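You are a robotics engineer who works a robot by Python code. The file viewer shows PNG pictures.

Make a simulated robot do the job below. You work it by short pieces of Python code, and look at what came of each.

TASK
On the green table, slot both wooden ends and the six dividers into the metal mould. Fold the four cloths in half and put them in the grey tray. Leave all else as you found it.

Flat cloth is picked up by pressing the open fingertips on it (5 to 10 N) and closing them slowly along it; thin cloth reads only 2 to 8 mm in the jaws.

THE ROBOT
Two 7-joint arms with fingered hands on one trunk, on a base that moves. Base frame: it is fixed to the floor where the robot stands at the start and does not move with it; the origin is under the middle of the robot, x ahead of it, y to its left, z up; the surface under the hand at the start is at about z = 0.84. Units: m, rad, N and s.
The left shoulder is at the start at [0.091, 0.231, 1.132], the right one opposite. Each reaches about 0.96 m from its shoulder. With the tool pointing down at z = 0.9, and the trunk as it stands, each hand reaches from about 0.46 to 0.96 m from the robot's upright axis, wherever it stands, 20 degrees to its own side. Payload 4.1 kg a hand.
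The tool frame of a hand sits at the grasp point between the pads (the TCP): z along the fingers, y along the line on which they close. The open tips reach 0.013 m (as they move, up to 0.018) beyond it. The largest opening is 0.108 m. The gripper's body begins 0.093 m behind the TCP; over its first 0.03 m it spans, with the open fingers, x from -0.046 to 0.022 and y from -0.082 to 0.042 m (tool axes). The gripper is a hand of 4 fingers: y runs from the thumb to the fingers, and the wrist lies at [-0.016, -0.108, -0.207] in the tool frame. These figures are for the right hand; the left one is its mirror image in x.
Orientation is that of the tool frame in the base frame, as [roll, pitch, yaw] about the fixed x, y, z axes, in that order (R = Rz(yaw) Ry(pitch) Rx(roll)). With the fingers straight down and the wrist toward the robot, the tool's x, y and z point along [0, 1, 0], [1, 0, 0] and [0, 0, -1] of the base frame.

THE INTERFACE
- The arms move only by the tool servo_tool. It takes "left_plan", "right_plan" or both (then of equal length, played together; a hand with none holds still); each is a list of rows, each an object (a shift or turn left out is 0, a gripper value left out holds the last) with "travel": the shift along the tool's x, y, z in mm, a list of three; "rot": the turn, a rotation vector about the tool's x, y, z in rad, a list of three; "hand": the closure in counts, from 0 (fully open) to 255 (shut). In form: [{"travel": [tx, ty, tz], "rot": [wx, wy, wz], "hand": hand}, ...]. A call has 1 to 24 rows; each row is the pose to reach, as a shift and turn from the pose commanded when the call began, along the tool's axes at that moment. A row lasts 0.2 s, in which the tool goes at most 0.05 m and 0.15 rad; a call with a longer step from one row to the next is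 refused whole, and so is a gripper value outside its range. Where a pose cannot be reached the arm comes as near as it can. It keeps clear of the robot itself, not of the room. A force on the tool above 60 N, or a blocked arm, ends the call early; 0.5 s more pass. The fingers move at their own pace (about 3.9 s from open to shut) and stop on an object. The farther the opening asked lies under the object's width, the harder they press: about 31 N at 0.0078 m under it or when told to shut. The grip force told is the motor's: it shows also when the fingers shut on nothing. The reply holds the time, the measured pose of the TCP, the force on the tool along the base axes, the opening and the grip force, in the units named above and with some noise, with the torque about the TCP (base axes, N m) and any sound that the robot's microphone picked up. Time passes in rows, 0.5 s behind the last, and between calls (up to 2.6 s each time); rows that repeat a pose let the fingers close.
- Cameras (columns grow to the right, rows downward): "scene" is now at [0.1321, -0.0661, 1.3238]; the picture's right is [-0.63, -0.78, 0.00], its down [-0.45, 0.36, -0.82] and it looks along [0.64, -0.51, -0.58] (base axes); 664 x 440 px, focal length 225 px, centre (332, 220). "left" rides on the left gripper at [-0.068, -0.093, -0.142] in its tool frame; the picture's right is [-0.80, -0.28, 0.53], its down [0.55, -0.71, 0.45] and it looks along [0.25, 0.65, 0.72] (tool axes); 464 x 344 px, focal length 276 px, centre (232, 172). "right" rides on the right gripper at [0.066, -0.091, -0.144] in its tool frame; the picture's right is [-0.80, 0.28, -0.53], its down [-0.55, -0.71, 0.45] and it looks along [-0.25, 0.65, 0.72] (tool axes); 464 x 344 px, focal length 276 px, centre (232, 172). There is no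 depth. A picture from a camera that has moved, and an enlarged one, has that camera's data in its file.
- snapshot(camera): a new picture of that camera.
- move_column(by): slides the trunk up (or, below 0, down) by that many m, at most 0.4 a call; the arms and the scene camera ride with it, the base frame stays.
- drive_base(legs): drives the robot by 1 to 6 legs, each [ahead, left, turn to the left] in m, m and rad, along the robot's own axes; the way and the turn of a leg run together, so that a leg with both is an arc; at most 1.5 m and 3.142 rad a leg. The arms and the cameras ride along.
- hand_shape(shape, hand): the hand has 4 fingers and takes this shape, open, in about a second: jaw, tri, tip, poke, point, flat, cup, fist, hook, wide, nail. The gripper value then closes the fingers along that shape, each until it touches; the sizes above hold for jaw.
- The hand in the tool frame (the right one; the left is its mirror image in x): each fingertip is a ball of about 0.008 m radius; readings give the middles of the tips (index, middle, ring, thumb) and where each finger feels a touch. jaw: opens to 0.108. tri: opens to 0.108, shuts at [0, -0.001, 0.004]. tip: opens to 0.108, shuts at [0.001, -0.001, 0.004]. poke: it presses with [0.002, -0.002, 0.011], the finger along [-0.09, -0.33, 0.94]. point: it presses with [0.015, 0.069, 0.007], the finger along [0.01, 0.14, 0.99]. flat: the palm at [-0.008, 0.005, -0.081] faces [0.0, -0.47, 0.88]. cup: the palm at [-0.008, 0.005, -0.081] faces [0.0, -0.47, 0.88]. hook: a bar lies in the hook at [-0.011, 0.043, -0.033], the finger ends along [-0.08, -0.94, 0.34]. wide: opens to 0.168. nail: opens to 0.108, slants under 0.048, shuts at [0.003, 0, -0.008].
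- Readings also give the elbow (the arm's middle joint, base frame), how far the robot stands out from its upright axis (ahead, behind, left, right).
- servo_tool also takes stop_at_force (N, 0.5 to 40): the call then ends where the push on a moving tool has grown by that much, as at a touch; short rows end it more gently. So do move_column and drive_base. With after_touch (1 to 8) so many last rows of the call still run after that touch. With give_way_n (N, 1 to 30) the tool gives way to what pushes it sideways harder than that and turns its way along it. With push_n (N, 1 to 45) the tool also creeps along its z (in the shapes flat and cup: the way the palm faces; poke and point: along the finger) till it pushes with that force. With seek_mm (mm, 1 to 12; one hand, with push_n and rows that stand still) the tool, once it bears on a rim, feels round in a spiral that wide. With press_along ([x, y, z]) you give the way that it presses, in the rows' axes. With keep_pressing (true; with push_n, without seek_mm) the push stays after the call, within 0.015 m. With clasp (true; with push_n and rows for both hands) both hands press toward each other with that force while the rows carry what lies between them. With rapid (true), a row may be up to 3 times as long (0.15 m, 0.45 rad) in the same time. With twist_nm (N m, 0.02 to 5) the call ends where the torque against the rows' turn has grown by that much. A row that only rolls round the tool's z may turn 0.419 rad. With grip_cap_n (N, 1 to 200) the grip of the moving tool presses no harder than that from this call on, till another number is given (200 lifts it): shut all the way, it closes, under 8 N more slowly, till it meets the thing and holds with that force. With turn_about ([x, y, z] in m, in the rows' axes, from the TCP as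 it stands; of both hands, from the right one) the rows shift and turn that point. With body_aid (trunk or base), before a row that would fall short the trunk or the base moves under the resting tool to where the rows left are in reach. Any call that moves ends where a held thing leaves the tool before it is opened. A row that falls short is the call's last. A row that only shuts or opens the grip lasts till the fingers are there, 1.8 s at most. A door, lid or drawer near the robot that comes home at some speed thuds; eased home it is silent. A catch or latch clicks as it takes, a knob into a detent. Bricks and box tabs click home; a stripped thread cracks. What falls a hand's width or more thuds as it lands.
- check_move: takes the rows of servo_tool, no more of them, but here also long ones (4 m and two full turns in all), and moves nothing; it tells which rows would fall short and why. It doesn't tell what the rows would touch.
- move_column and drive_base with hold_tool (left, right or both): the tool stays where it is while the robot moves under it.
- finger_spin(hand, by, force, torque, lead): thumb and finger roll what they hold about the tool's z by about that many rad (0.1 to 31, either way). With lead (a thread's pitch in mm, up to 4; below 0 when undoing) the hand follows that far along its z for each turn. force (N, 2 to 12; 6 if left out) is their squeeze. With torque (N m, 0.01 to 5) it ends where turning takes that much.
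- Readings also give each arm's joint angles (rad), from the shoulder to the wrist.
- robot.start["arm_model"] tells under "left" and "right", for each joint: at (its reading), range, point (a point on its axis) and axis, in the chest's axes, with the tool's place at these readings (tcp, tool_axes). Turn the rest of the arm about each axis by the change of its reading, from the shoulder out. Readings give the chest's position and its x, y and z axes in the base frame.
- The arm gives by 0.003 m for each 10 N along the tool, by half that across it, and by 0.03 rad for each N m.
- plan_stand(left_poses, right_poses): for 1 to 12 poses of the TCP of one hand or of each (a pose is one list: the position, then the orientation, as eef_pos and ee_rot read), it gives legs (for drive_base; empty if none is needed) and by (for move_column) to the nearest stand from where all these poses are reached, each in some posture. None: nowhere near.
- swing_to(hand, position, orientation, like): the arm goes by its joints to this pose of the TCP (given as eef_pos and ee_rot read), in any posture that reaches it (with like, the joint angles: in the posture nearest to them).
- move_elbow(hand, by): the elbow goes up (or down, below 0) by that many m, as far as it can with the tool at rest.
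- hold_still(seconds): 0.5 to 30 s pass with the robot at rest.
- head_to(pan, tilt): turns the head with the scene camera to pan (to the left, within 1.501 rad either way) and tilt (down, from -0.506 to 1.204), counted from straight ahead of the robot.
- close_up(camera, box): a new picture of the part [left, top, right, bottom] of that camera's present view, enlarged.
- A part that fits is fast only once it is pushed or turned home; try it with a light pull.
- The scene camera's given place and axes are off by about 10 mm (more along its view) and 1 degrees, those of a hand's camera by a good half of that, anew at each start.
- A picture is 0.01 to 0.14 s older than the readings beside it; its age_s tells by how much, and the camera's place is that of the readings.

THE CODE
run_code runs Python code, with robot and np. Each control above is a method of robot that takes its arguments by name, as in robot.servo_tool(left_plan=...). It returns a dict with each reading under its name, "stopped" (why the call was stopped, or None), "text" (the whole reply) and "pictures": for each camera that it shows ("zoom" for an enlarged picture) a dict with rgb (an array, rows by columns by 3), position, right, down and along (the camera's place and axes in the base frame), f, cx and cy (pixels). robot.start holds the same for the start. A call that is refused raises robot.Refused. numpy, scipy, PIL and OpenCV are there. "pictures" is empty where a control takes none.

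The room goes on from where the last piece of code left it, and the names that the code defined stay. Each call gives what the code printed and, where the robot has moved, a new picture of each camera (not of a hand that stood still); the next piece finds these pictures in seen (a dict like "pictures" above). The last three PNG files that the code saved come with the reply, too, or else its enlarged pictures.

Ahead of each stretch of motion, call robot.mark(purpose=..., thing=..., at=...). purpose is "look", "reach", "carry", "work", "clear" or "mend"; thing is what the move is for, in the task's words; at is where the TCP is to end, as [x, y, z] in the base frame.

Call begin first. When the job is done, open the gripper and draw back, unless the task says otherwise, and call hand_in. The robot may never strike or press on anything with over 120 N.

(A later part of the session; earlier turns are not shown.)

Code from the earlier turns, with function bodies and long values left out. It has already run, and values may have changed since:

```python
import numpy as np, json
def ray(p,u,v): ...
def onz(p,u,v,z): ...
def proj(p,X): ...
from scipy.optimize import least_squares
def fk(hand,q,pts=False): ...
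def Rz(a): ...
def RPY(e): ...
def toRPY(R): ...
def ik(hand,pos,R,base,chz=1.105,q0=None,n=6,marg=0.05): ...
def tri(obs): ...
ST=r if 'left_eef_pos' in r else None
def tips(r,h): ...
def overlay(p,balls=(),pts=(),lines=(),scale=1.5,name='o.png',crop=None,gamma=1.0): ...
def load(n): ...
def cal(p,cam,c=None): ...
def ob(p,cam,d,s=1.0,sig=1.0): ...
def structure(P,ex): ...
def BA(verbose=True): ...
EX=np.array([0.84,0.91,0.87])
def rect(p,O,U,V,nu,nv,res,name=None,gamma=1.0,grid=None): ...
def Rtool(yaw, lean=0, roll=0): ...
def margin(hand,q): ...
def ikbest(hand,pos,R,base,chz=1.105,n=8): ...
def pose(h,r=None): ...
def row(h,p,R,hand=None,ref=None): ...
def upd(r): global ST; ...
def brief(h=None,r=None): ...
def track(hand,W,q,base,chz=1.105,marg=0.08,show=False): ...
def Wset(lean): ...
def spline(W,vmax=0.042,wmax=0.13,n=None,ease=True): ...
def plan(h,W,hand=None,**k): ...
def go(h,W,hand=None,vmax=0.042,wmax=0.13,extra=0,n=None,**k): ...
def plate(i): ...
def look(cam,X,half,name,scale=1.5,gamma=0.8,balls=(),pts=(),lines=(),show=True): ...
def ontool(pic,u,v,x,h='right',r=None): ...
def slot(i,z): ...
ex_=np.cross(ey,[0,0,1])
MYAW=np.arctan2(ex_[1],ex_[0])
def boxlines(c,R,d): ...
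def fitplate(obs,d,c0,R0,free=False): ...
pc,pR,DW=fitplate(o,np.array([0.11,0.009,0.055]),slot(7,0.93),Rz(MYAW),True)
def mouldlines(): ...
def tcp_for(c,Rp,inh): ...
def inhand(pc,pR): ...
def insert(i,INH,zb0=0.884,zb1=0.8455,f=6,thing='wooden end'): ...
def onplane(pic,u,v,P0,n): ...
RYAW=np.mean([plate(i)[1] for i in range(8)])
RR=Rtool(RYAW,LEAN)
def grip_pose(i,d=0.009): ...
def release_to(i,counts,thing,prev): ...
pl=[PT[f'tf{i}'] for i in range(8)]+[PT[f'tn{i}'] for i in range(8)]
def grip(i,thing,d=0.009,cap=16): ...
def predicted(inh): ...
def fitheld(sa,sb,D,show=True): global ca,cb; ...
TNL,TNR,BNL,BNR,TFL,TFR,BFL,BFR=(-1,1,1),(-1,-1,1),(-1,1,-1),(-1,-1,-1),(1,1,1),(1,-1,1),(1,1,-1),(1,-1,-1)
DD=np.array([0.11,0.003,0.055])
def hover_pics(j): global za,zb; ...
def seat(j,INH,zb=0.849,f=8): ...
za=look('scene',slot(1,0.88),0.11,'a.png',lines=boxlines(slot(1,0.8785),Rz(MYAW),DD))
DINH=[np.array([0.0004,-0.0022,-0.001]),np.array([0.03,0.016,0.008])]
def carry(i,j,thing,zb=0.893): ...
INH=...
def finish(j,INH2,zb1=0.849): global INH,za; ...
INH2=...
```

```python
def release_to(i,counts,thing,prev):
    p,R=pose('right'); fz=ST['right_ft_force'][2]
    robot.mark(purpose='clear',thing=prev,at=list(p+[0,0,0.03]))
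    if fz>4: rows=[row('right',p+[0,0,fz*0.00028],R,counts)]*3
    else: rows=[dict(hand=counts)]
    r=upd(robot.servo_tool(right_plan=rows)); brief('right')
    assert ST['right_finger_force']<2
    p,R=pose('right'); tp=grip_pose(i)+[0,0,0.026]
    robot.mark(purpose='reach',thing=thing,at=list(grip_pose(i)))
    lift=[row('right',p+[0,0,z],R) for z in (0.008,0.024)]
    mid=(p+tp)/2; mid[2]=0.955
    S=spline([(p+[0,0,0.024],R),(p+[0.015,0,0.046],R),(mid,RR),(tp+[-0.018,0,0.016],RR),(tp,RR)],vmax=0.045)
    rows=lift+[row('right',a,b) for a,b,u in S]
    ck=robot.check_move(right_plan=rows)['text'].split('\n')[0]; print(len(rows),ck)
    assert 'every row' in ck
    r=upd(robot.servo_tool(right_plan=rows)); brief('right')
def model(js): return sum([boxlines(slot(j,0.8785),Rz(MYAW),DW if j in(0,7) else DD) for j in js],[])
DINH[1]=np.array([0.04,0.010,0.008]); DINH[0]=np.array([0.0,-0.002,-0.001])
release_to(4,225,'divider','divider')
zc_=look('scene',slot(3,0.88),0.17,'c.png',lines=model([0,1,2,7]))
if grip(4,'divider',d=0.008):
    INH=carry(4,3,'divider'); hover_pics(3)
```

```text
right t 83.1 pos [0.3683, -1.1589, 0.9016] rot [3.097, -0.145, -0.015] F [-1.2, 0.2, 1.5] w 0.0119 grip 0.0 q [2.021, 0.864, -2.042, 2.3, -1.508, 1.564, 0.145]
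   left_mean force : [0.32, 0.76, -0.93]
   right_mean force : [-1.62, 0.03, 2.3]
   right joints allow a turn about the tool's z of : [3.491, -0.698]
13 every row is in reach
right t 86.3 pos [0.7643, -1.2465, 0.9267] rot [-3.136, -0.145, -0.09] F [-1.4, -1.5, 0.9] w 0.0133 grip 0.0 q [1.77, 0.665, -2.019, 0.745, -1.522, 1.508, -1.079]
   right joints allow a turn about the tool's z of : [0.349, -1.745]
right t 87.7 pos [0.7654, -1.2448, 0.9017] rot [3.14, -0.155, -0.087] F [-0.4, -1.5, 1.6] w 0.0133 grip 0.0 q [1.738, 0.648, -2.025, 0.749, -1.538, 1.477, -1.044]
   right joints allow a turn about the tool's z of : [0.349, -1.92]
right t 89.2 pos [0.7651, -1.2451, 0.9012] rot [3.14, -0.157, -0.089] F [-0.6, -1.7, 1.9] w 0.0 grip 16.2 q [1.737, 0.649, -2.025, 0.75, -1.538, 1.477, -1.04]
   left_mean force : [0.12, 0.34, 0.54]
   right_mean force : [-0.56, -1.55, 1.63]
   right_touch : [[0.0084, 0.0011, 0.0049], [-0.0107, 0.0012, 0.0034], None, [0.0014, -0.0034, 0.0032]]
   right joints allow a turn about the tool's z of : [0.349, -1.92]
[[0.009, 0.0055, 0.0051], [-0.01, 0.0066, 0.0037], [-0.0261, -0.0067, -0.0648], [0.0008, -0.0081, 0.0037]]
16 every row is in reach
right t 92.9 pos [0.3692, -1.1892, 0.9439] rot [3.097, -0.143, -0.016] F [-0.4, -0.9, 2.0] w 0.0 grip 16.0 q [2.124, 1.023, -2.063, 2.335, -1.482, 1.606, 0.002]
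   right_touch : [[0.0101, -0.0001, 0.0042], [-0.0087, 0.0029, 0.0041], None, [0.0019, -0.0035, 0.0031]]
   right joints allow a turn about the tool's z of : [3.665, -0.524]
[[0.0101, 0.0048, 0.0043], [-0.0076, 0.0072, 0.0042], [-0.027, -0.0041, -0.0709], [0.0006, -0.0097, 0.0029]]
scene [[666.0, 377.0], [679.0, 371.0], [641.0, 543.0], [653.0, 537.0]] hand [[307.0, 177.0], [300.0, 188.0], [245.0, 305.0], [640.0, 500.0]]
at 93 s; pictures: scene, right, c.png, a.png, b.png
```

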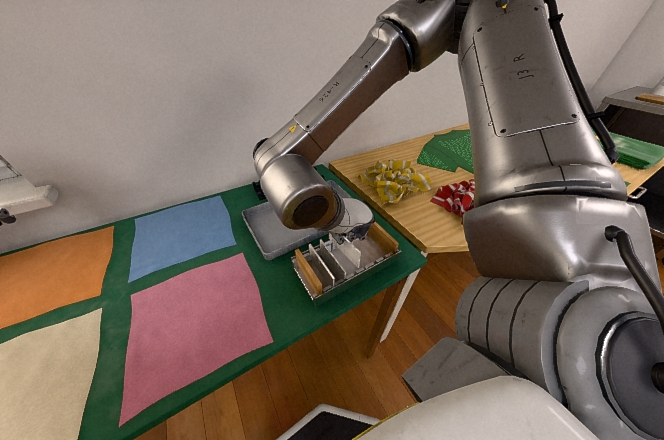

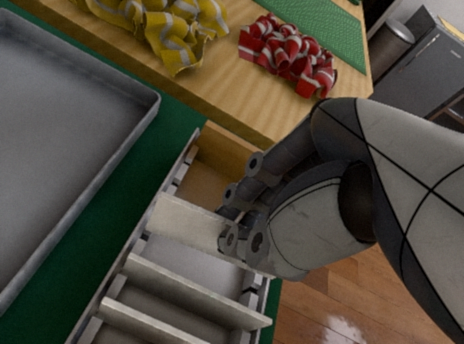

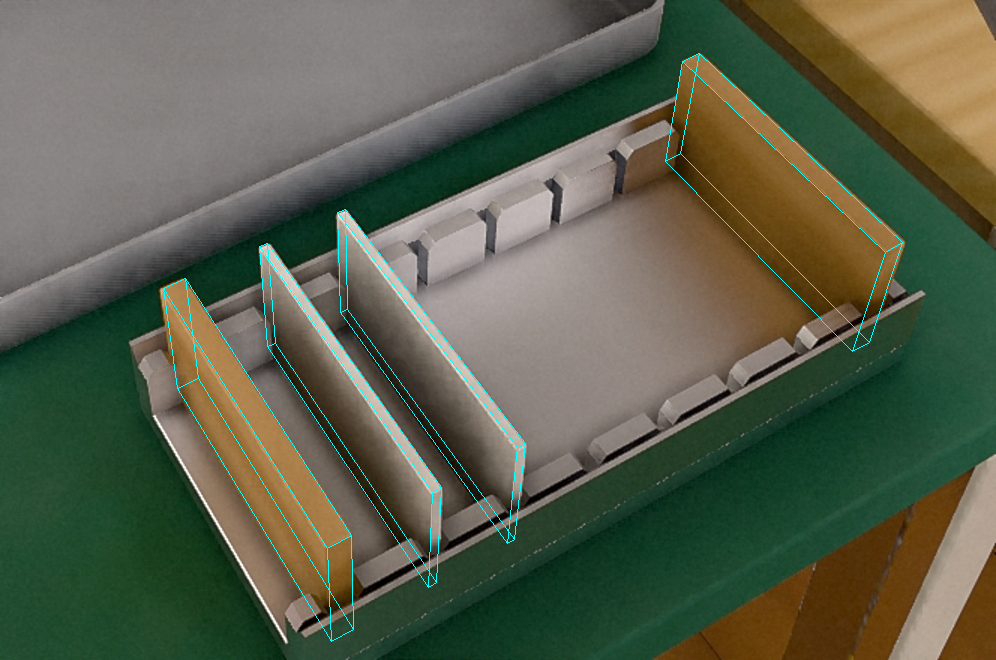

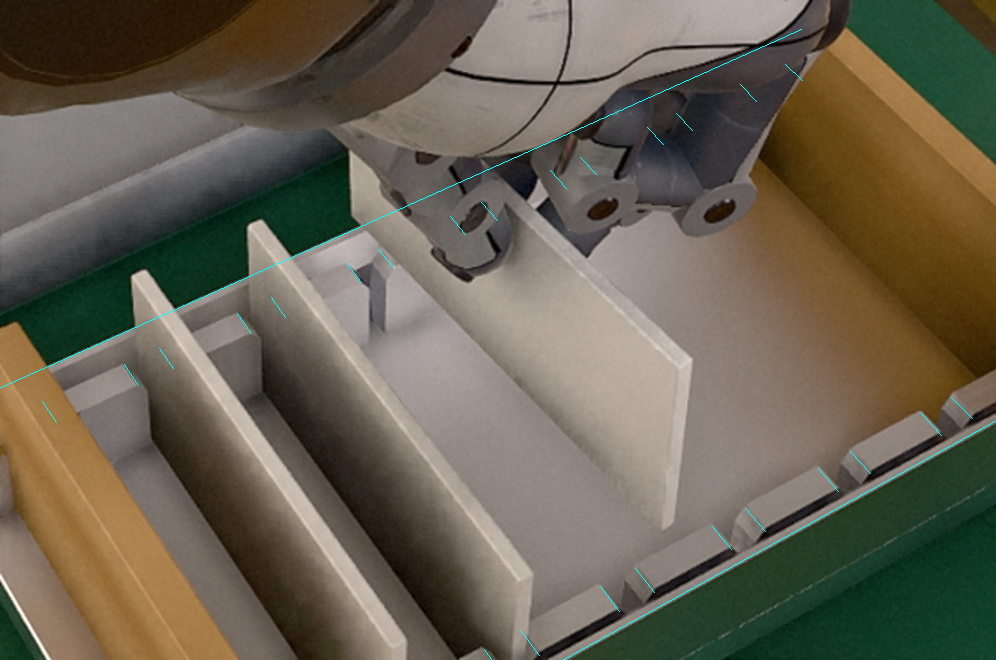

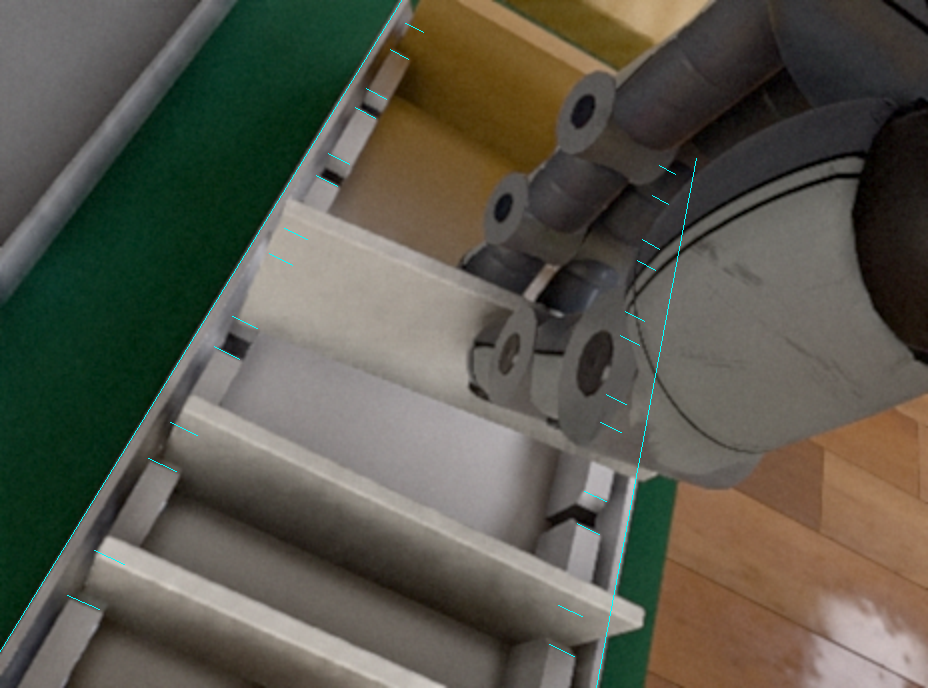

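```python
INH2=fitheld({TNL:(679,366),TNR:(692,360),BNL:(663,529),BNR:(674,523),BFL:(352,215)},{TFR:(289,199),TFL:(283,210),BFL:(239,313),BNL:(643,480)},DD)
print(INH2[0],toRPY(INH2[1]))
```

```text
res [ 0.1  0.5 -0.8 -0.5 -0.2  0.3 -0.3 -0.6  1.2 -0.2  0.7 -0.6  0.7  0.2
 -0.7  2.3 -0.4 -1.4]
[ 0.3691 -1.1889  0.9217] rpy rel [-0.0408  0.015   0.0829] shift [ 0.0006 -0.0004 -0.0007]
[-0.0033 -0.0013  0.0219] [-3.1267 -0.1541 -0.0822]
at 93 s; pictures: a.png, b.png
```

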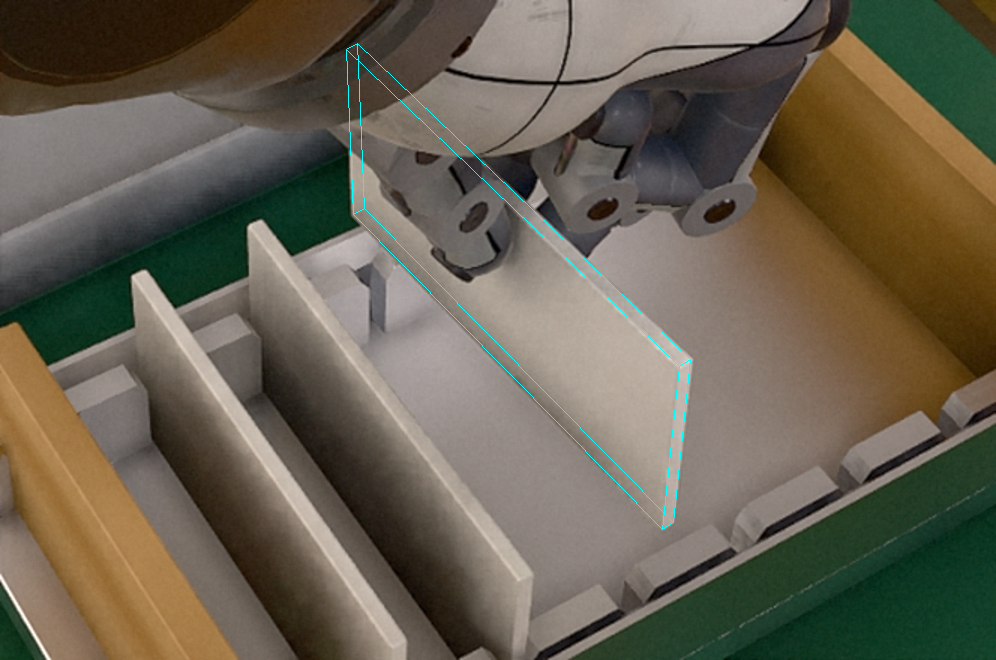

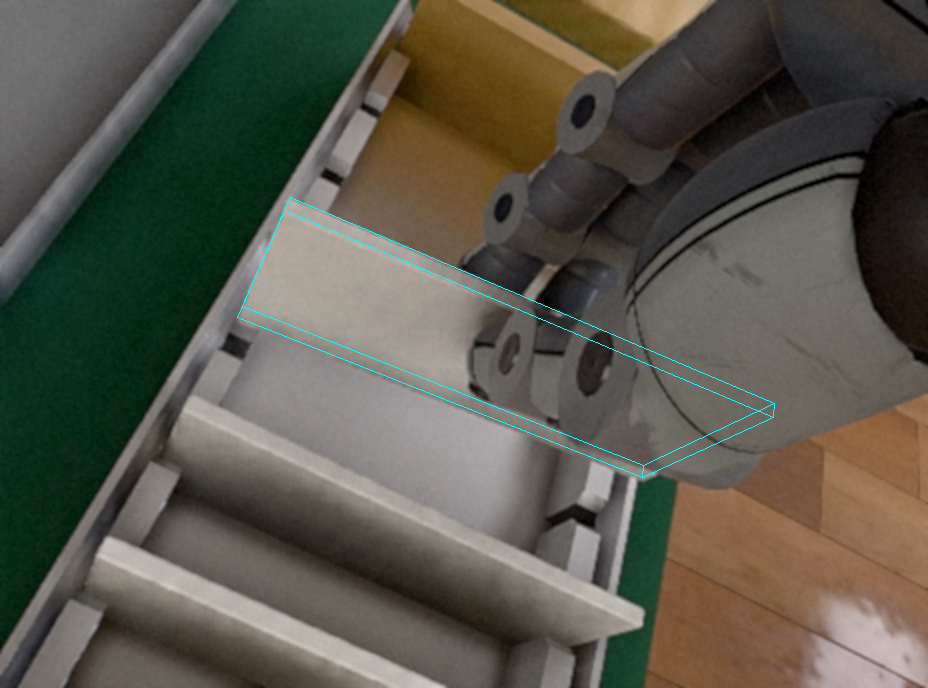

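```python
finish(3,INH2,zb1=0.8495)
```

```text
right t 95.6 pos [0.3685, -1.189, 0.9006] rot [-3.142, -0.157, -0.101] F [-0.2, -1.0, 5.3] w 0.0 grip 16.4 q [2.025, 0.979, -2.094, 2.318, -1.539, 1.529, 0.133]
   right_touch : [[0.0078, 0.0003, 0.0048], [-0.0093, 0.0017, 0.0038], None, [0.0002, -0.0024, 0.0026]]
   right joints allow a turn about the tool's z of : [3.491, -0.524]
bottom z 0.8509181899936893 rel [-0.0001  0.0001  0.    ]
at 96 s; pictures: scene, right, c.png
```

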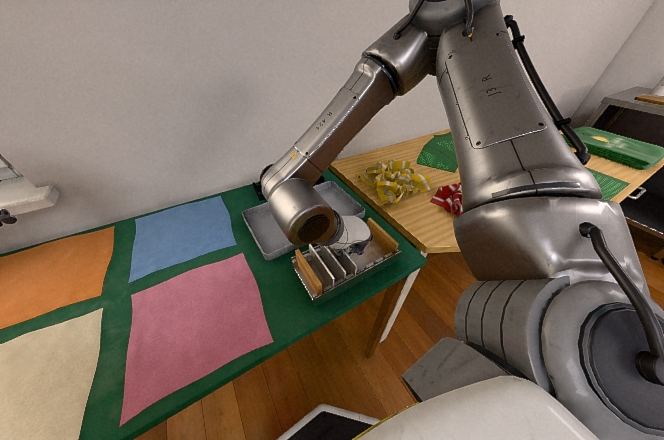

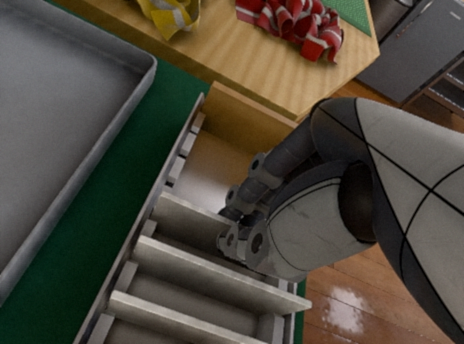

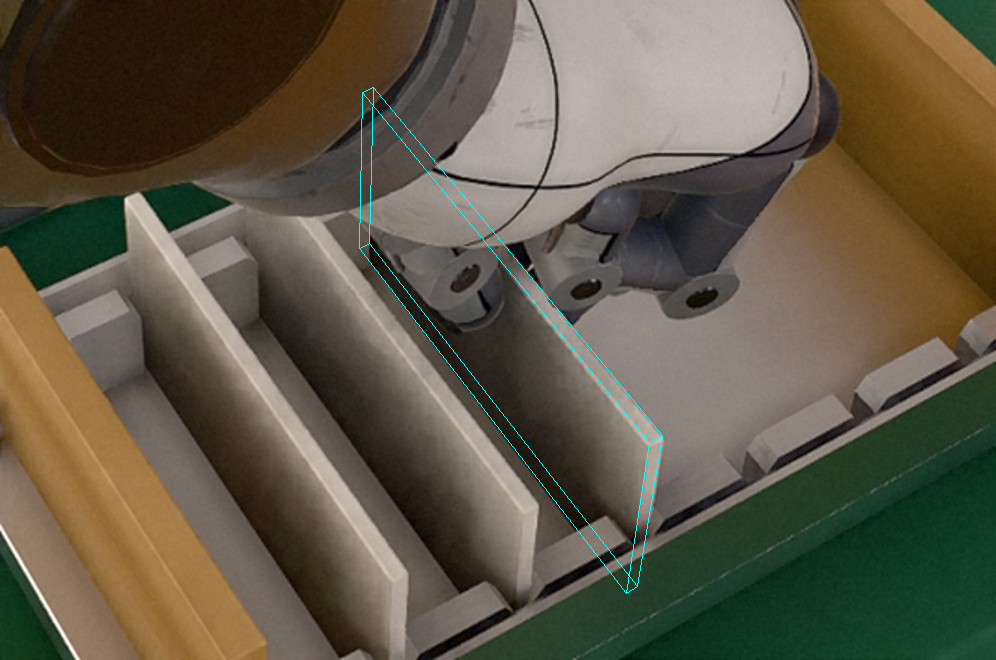

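```python
DINH[1]=np.array([0.03,0.010,0.0]); DINH[0]=np.array([0.0,-0.0018,-0.001])
release_to(3,225,'divider','divider')
zc_=look('scene',slot(3,0.88),0.17,'c.png',lines=model([0,1,2,3,7]))
if grip(3,'divider',d=0.008):
    INH=carry(3,4,'divider'); hover_pics(4)
```

```text
right t 96.7 pos [0.3685, -1.1889, 0.9002] rot [-3.142, -0.154, -0.101] F [-0.2, -1.1, 1.0] w 0.0139 grip 0.1 q [2.023, 0.979, -2.093, 2.318, -1.539, 1.529, 0.131]
   left_mean force : [-0.42, 0.37, 0.04]
   right_mean force : [-0.09, -1.08, 1.8]
   right joints allow a turn about the tool's z of : [3.491, -0.524]
13 every row is in reach
right t 99.9 pos [0.7655, -1.2168, 0.9275] rot [3.142, -0.147, -0.091] F [-0.9, -1.6, 1.1] w 0.0136 grip 0.0 q [1.773, 0.613, -2.007, 0.723, -1.522, 1.538, -1.052]
   right joints allow a turn about the tool's z of : [0.349, -1.92]
right t 101.4 pos [0.767, -1.2157, 0.902] rot [3.14, -0.152, -0.09] F [-1.0, -1.0, 2.4] w 0.0136 grip 0.2 q [1.738, 0.595, -2.009, 0.714, -1.531, 1.51, -1.03]
   right joints allow a turn about the tool's z of : [0.349, -1.745]
right t 102.9 pos [0.7664, -1.2164, 0.9017] rot [3.14, -0.15, -0.09] F [-0.6, -1.1, 2.0] w 0.0003 grip 16.5 q [1.738, 0.597, -2.009, 0.717, -1.531, 1.508, -1.028]
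   left_mean force : [0.44, 0.96, 1.29]
   right_mean force : [-0.89, -1.06, 2.33]
   right_touch : [[0.0097, 0.0012, 0.0042], [-0.0097, 0.0013, 0.0046], None, [0.001, -0.0026, 0.0034]]
   right joints allow a turn about the tool's z of : [0.349, -1.745]
[[0.0096, 0.0061, 0.0038], [-0.0093, 0.006, 0.0042], [-0.027, -0.0077, -0.0653], [0.0009, -0.0093, 0.003]]
16 every row is in reach
right t 106.6 pos [0.3686, -1.221, 0.9415] rot [3.112, -0.145, -0.025] F [-0.5, -0.4, 2.0] w 0.0003 grip 16.3 q [2.126, 1.134, -2.107, 2.36, -1.548, 1.604, -0.061]
   right_touch : [[0.0097, 0.0024, 0.004], [-0.0101, 0.0006, 0.0034], None, [0.0013, -0.0031, 0.0041]]
   right joints allow a turn about the tool's z of : [3.84, -0.524]
[[0.0091, 0.0054, 0.0041], [-0.0093, 0.006, 0.0042], [-0.0274, -0.0038, -0.0708], [0.0009, -0.0093, 0.003]]
scene [[675.0, 374.0], [687.0, 367.0], [639.0, 539.0], [650.0, 533.0]] hand [[301.0, 190.0], [294.0, 201.0], [240.0, 314.0], [630.0, 504.0]]
at 107 s; pictures: scene, right, c.png, a.png, b.png
```

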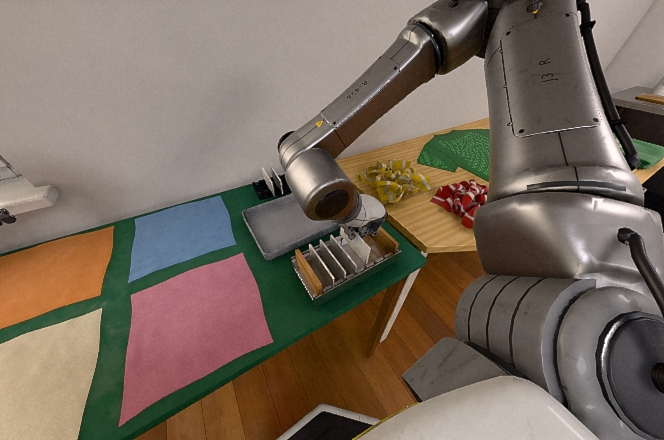

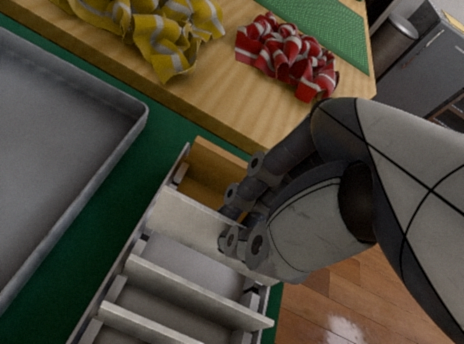

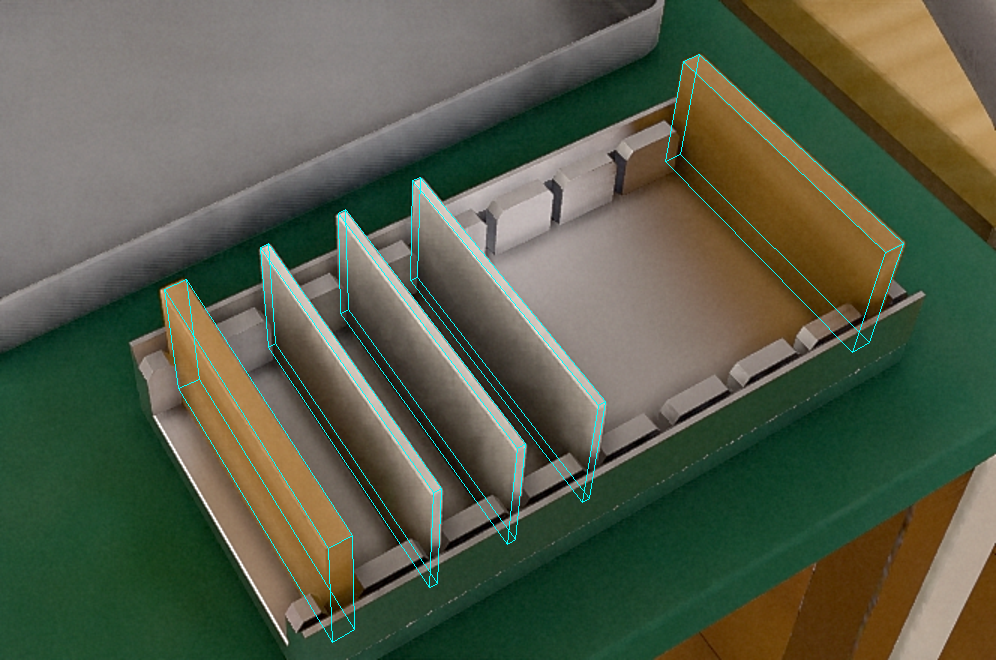

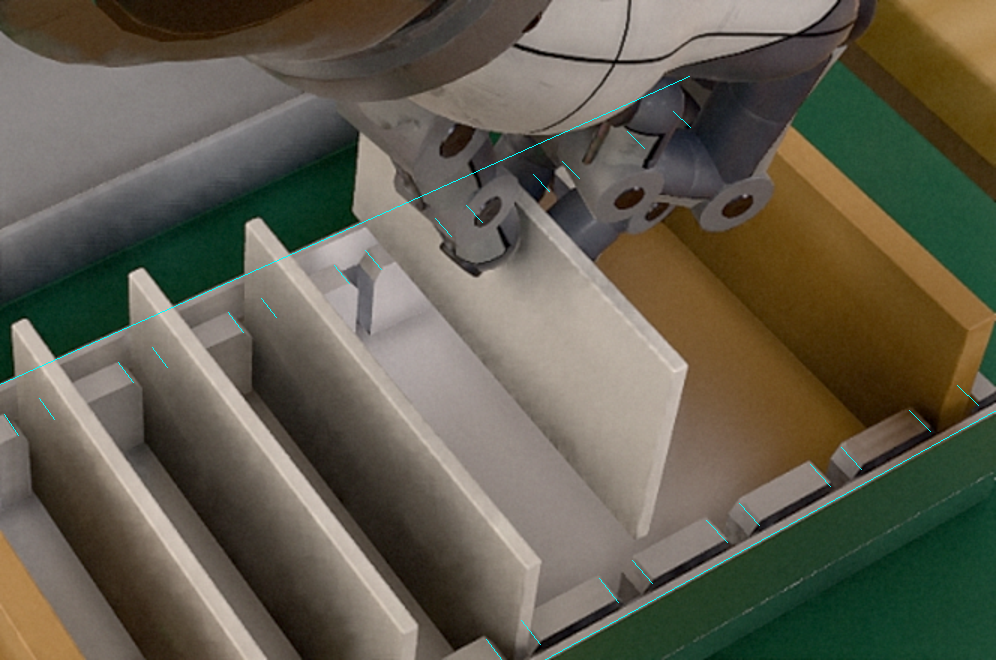

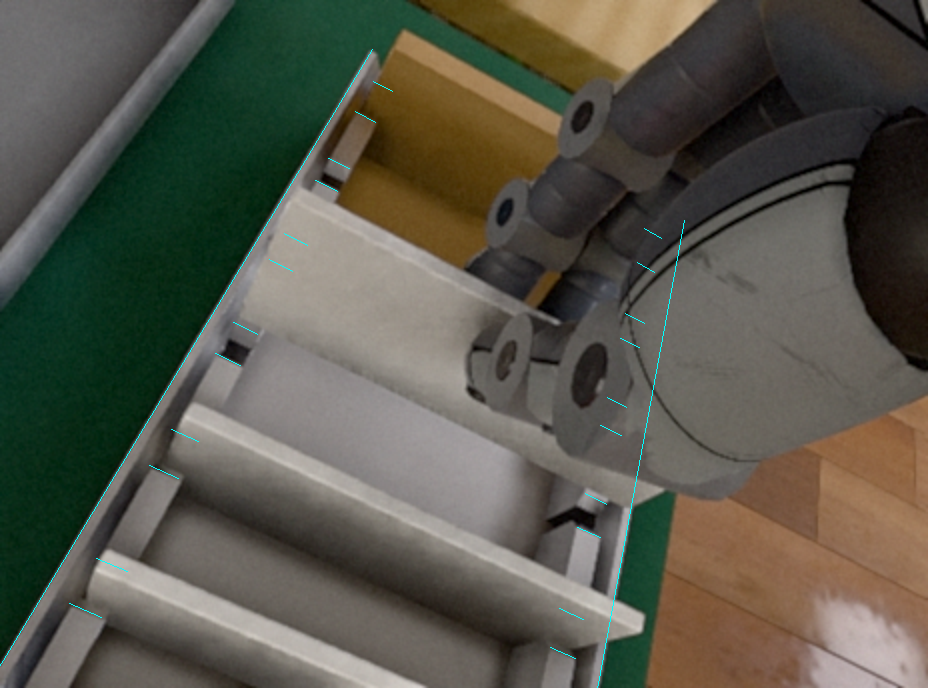

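```python
INH2=fitheld({TNL:(675,373),TNR:(687,366),BNL:(637,539),BNR:(648,533),BFL:(353,213)},{TFR:(300,188),TFL:(293,199),BFL:(238,316),BNL:(630,506)},DD,show=False)
print(INH2[0],toRPY(INH2[1]))
zb_=finish(4,INH2,zb1=0.8495)
```

```text
res [-0.  -0.7 -0.  -0.   0.   0.5  0.1  0.6 -0.3 -0.4 -0.1  0.2  0.1  0.3
  0.4 -0.5 -0.3 -0.2]
[ 0.3687 -1.219   0.9191] rpy rel [ 0.0158 -0.0011  0.0007] shift [ 0.0003 -0.0001 -0.0003]
[-0.0032 -0.0026  0.0221] [-3.0957 -0.1438 -0.0053]
STOPPED stopped in row 9 (right hand): the force on the tool changed by as much as was asked; the commanded pose now lies on the row's line, as far along as the tool got
right t 108.9 pos [0.3689, -1.2191, 0.9179] rot [3.098, -0.147, -0.021] F [3.2, -0.1, 3.2] w 0.0012 grip 16.0 q [2.063, 1.079, -2.112, 2.356, -1.592, 1.588, 0.003]
   right_touch : [[0.0087, 0.0009, 0.0052], [-0.0103, 0.0015, 0.0028], None, [0.0018, -0.0031, 0.0028]]
   right joints allow a turn about the tool's z of : [3.84, -0.524]
   stopped in row 9 (right hand) : the force on the tool changed by as much as was asked; the commanded pose now lies on the row's line, as far along as the tool got
bottom z 0.8679950306653905 rel [0.0008 0.0004 0.    ]
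at 109 s; pictures: scene, right, c.png
```

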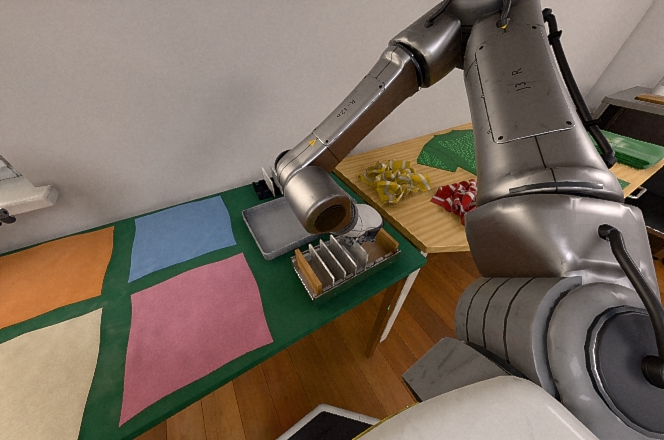

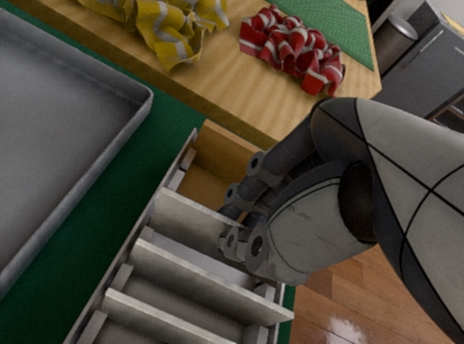

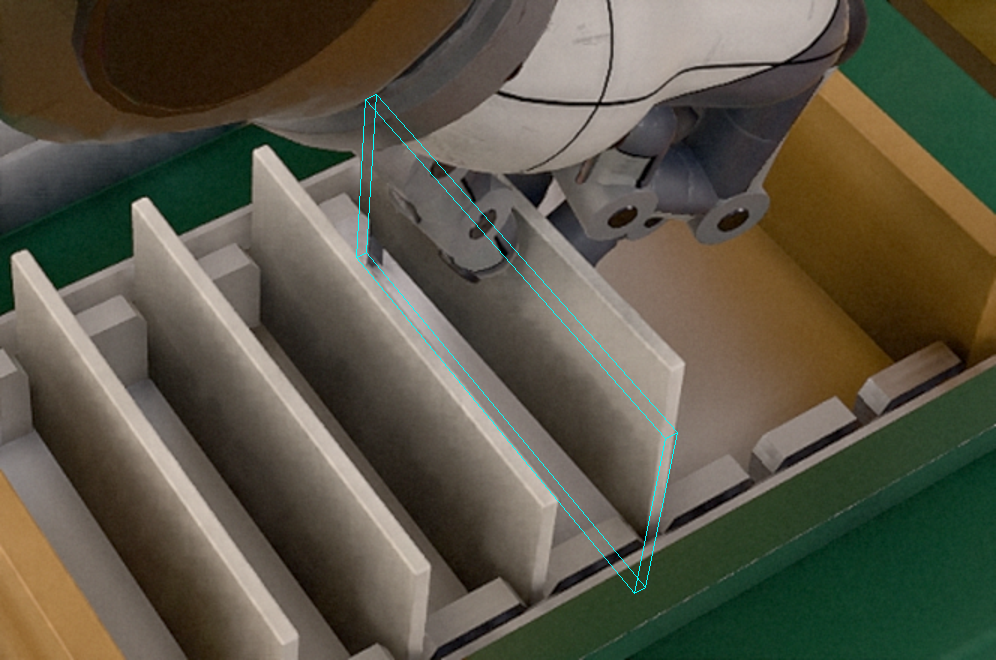

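```python
c,Rp=predicted(INH)
za=look('scene',slot(4,0.89),0.10,'a.png',lines=boxlines(c,Rp,DD))
zb=look('right',slot(4,0.89),0.09,'b.png',scale=2,lines=boxlines(c,Rp,DD))
zc_=look('right',slot(4,0.875)-0.052*ex_,0.035,'c.png',scale=2,gamma=0.6,lines=boxlines(c,Rp,DD))
print(ST['right_ft_torque'])
```

```text
[0.16, -0.19, -0.05]
at 109 s; pictures: a.png, b.png, c.png
```

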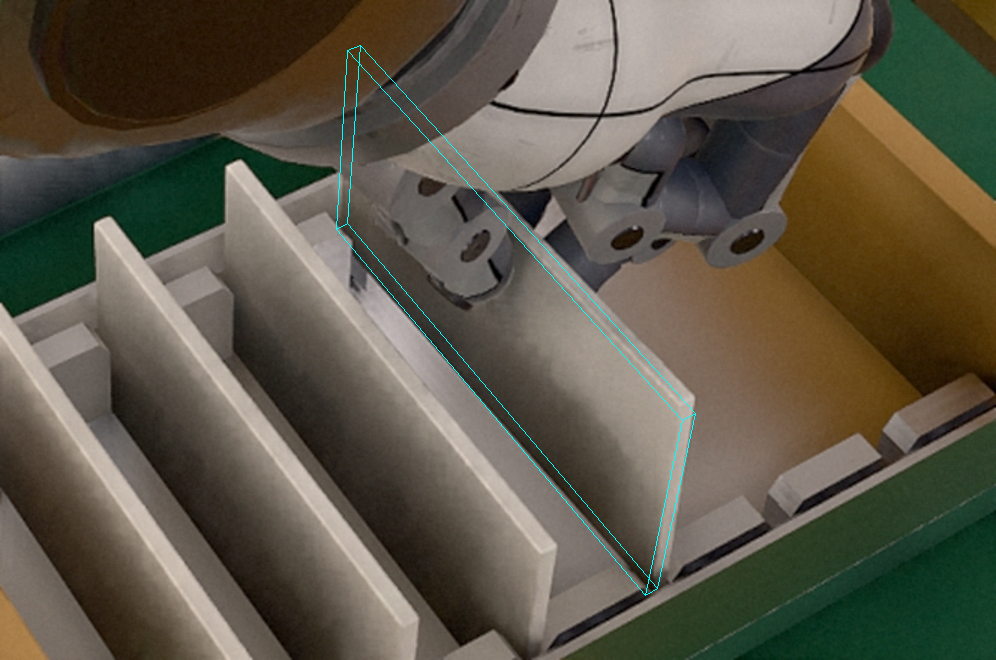

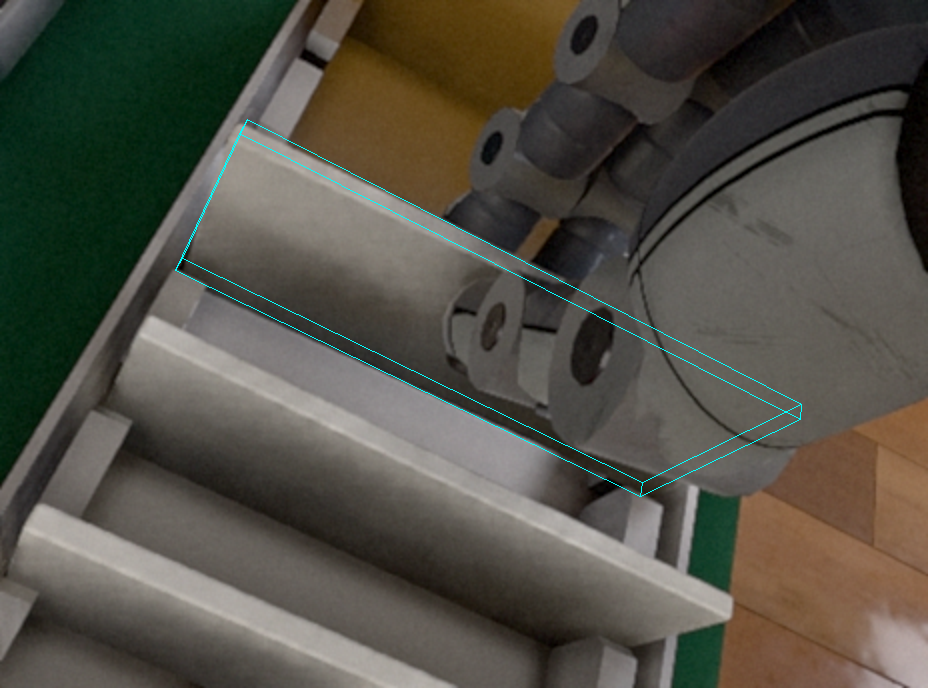

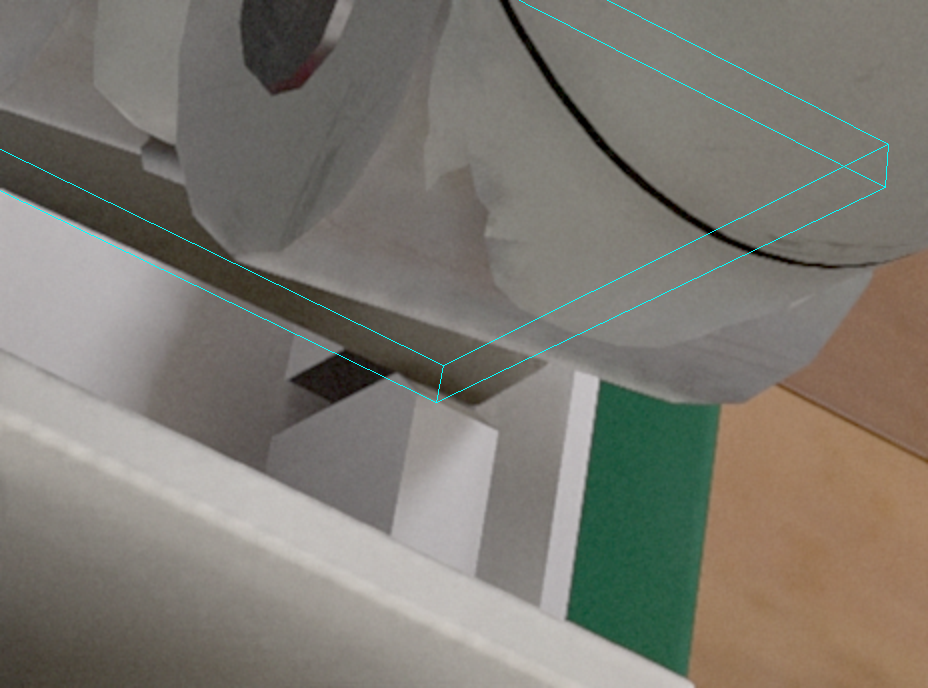

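```python
ca=cal(za,'scene'); cb=cal(zb,'right'); cc=cal(zc_,'right')
o=[(ca,TNL,682/1.5,401/1.5),(ca,TNR,694/1.5,394/1.5),(cb,TFR,239/2,124/2),(cb,TFL,232/2,136/2),(cc,BNL,476/2,406/2)]
pc,pR,_=fitplate(o,DD,c,Rp)
print(Rz(MYAW).T@(pc-slot(4,pc[2])),toRPY(Rz(MYAW).T@pR))
for s in (BNL,BFL): X=pc+pR@(np.array(s)*DD/2); print(Rz(MYAW).T@(X-slot(4,0)))
overlay(ca,lines=boxlines(pc,pR,DD),name='a.png',scale=1.5,gamma=0.8)
overlay(cb,lines=boxlines(pc,pR,DD),name='b.png',scale=2,gamma=0.8)
overlay(cc,lines=boxlines(pc,pR,DD),name='c.png',scale=2,gamma=0.6)
```

```text
res [-0.3 -0.   0.3  0.1  0.1 -0.5 -0.2  0.4  0.   0. ]
[0.0009 0.0023 0.    ] [0.0187 0.0249 0.0225]
[-0.0548  0.003   0.8728]
[0.0551 0.0055 0.87  ]
at 109 s; pictures: a.png, b.png, c.png
```

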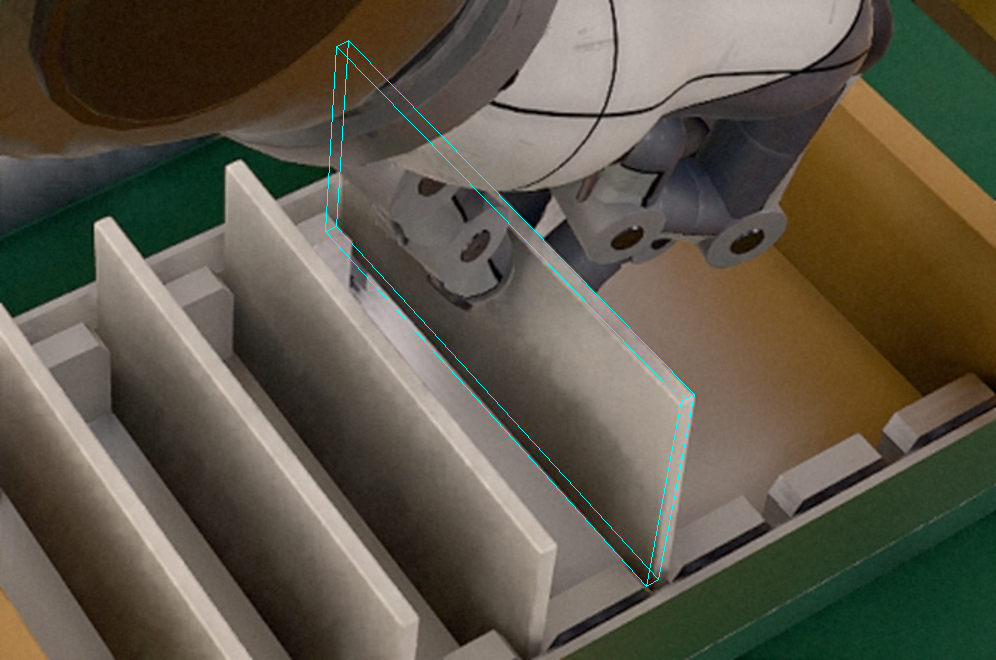

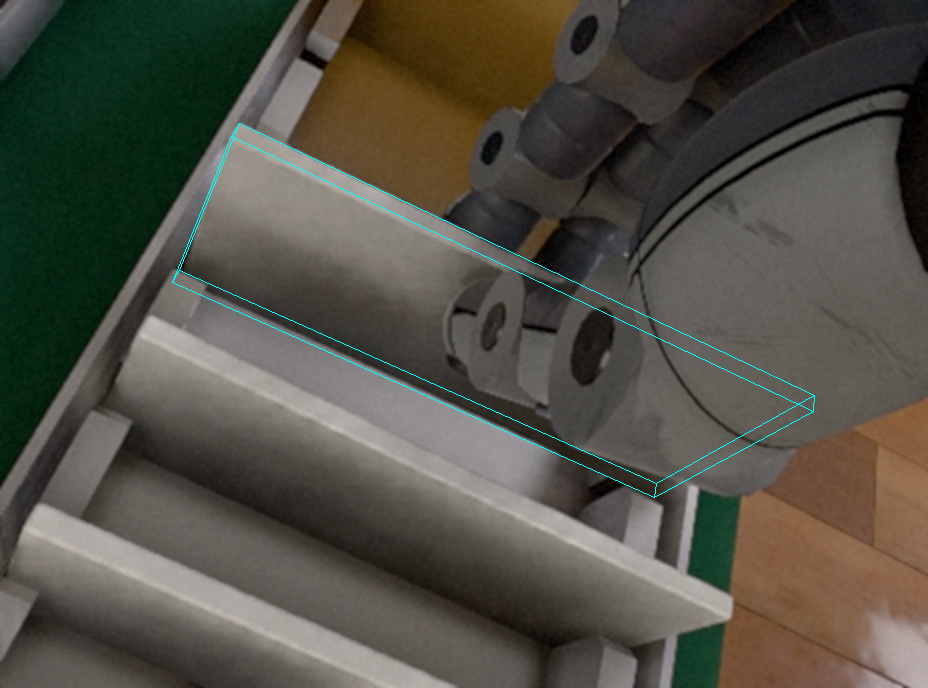

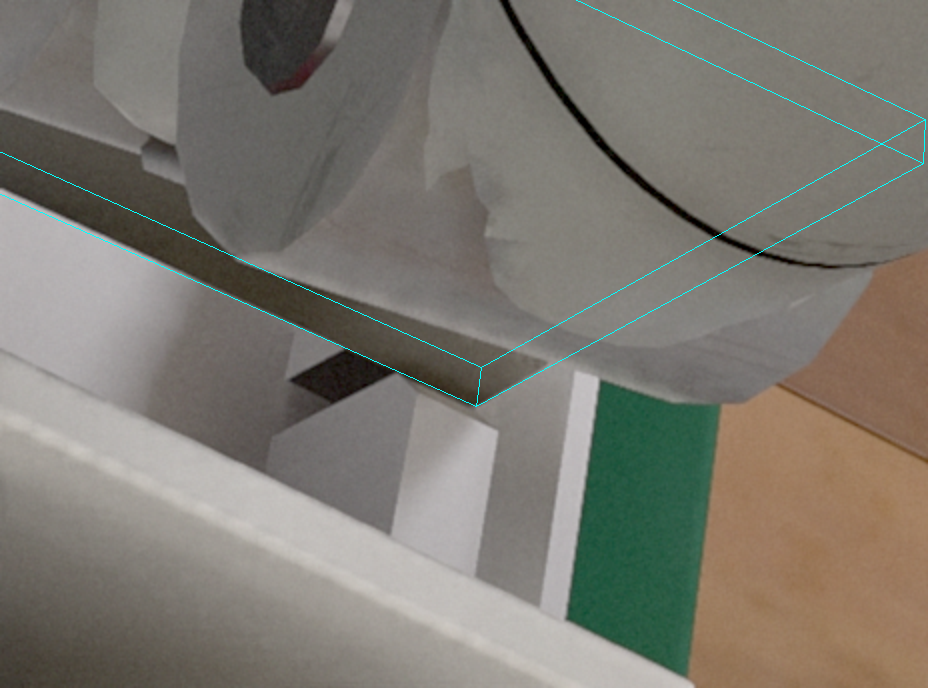

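```python
o=o[:4]
def f(x):
    R=Rz(MYAW)@RPY(x[3:6]); c_=slot(4,0.8955)+Rz(MYAW)@x[:3]; r=[]
    for pic,s,u,v in o: r+=list(proj(pic,c_+R@(np.array(s)*DD/2))-[u,v])
    return np.r_[r,x[1]/0.0003,x[3]/0.01,x[5]/0.004]
s=least_squares(f,np.zeros(6),x_scale=0.01); x=s.x; print(x,s.fun.round(1))
pR=Rz(MYAW)@RPY(x[3:6]); pc=slot(4,0.8955)+Rz(MYAW)@x[:3]
for s_ in (BNL,BFL): X=pc+pR@(np.array(s_)*DD/2); print(Rz(MYAW).T@(X-slot(4,0)))
overlay(cb,lines=boxlines(pc,pR,DD),name='b.png',scale=2,gamma=0.8)
overlay(cc,lines=boxlines(pc,pR,DD),name='c.png',scale=2,gamma=0.6)
```

```text
[ 0.0003  0.      0.0007 -0.0008  0.06   -0.0004] [-0.3 -0.1  0.5  0.1  0.2 -0.3 -0.3  0.3  0.1 -0.1 -0.1]
[-0.0563  0.0015  0.872 ]
[0.0535 0.0015 0.8654]
at 109 s; pictures: b.png, c.png
```

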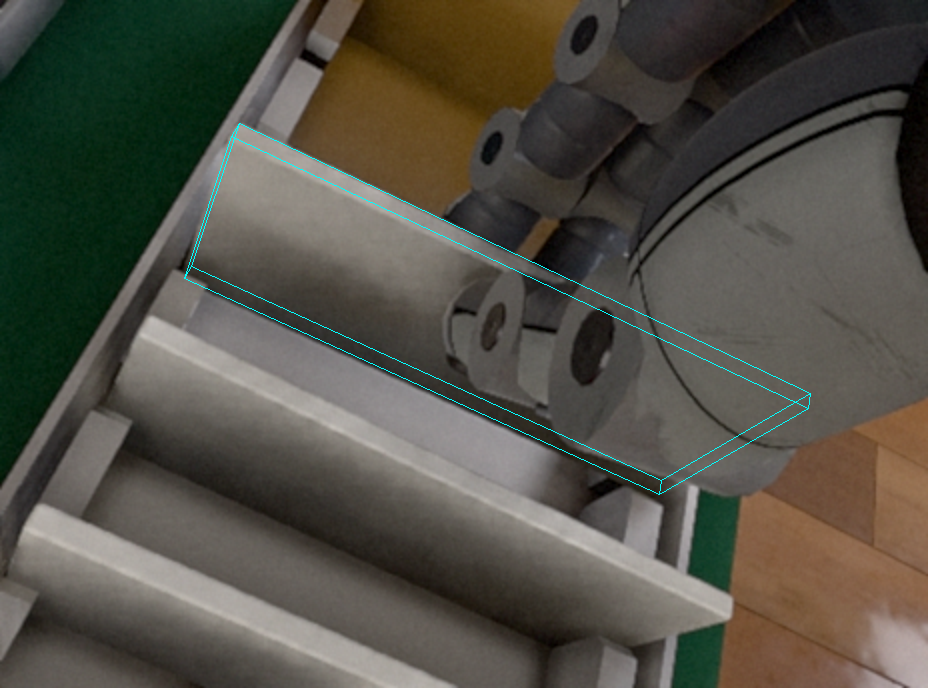

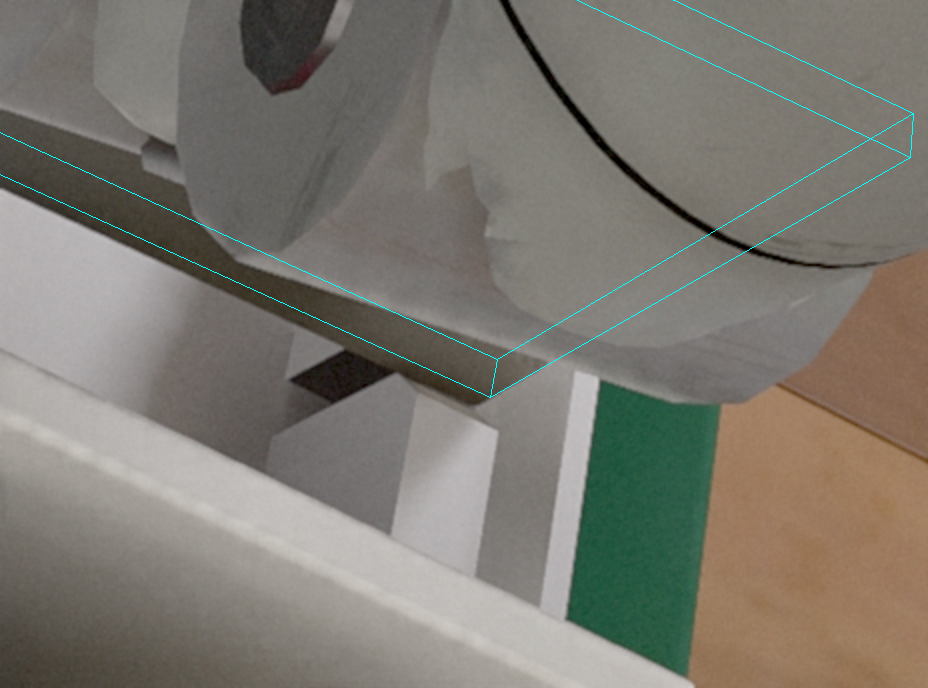

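```python
pR=Rz(MYAW)@RPY([0,0.05,0]); pc=slot(4,0.896)+Rz(MYAW)@[0.0003,0.0004,0]
INH=inhand(pc,pR)
a,Ra_=tcp_for(slot(4,0.8965)+Rz(MYAW)@[0.0002,-0.0002,0],Rz(MYAW),INH)
b=a.copy(); b[2]+=0.8495+0.0275-0.8965
robot.mark(purpose='mend',thing='divider',at=list(b))
rows=[row('right',a,Ra_)]*2+[row('right',a+(b-a)*s,Ra_) for s in np.linspace(0,1,7)[1:]]
r=upd(robot.servo_tool(right_plan=rows,stop_at_force=8)); brief('right')
c,Rp=predicted(INH); print(c[2]-0.0275,Rz(MYAW).T@(c-slot(4,c[2])),toRPY(Rz(MYAW).T@Rp))
za=look('scene',slot(4,0.88),0.11,'a.png',lines=model([4]))
zb=look('right',slot(4,0.88),0.11,'b.png',scale=2,lines=model([4]))
```

```text
STOPPED stopped in row 8 (right hand): the force on the tool changed by as much as was asked; the commanded pose now lies on the row's line, as far along as the tool got
right t 111.3 pos [0.3667, -1.2194, 0.9008] rot [3.092, -0.19, -0.022] F [-0.3, -1.2, 3.4] w 0.0012 grip 16.4 q [2.018, 1.038, -2.115, 2.384, -1.655, 1.581, 0.11]
   right_touch : [[0.0086, 0.001, 0.0044], [-0.0101, 0.0004, 0.0027], None, [0.0018, -0.0031, 0.0032]]
   right joints allow a turn about the tool's z of : [3.665, -0.349]
   stopped in row 8 (right hand) : the force on the tool changed by as much as was asked; the commanded pose now lies on the row's line, as far along as the tool got
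0.8513922066879757 [-0.0009 -0.0001  0.    ] [-0.0057  0.007  -0.0022]
at 111 s; pictures: scene, right, a.png, b.png
```

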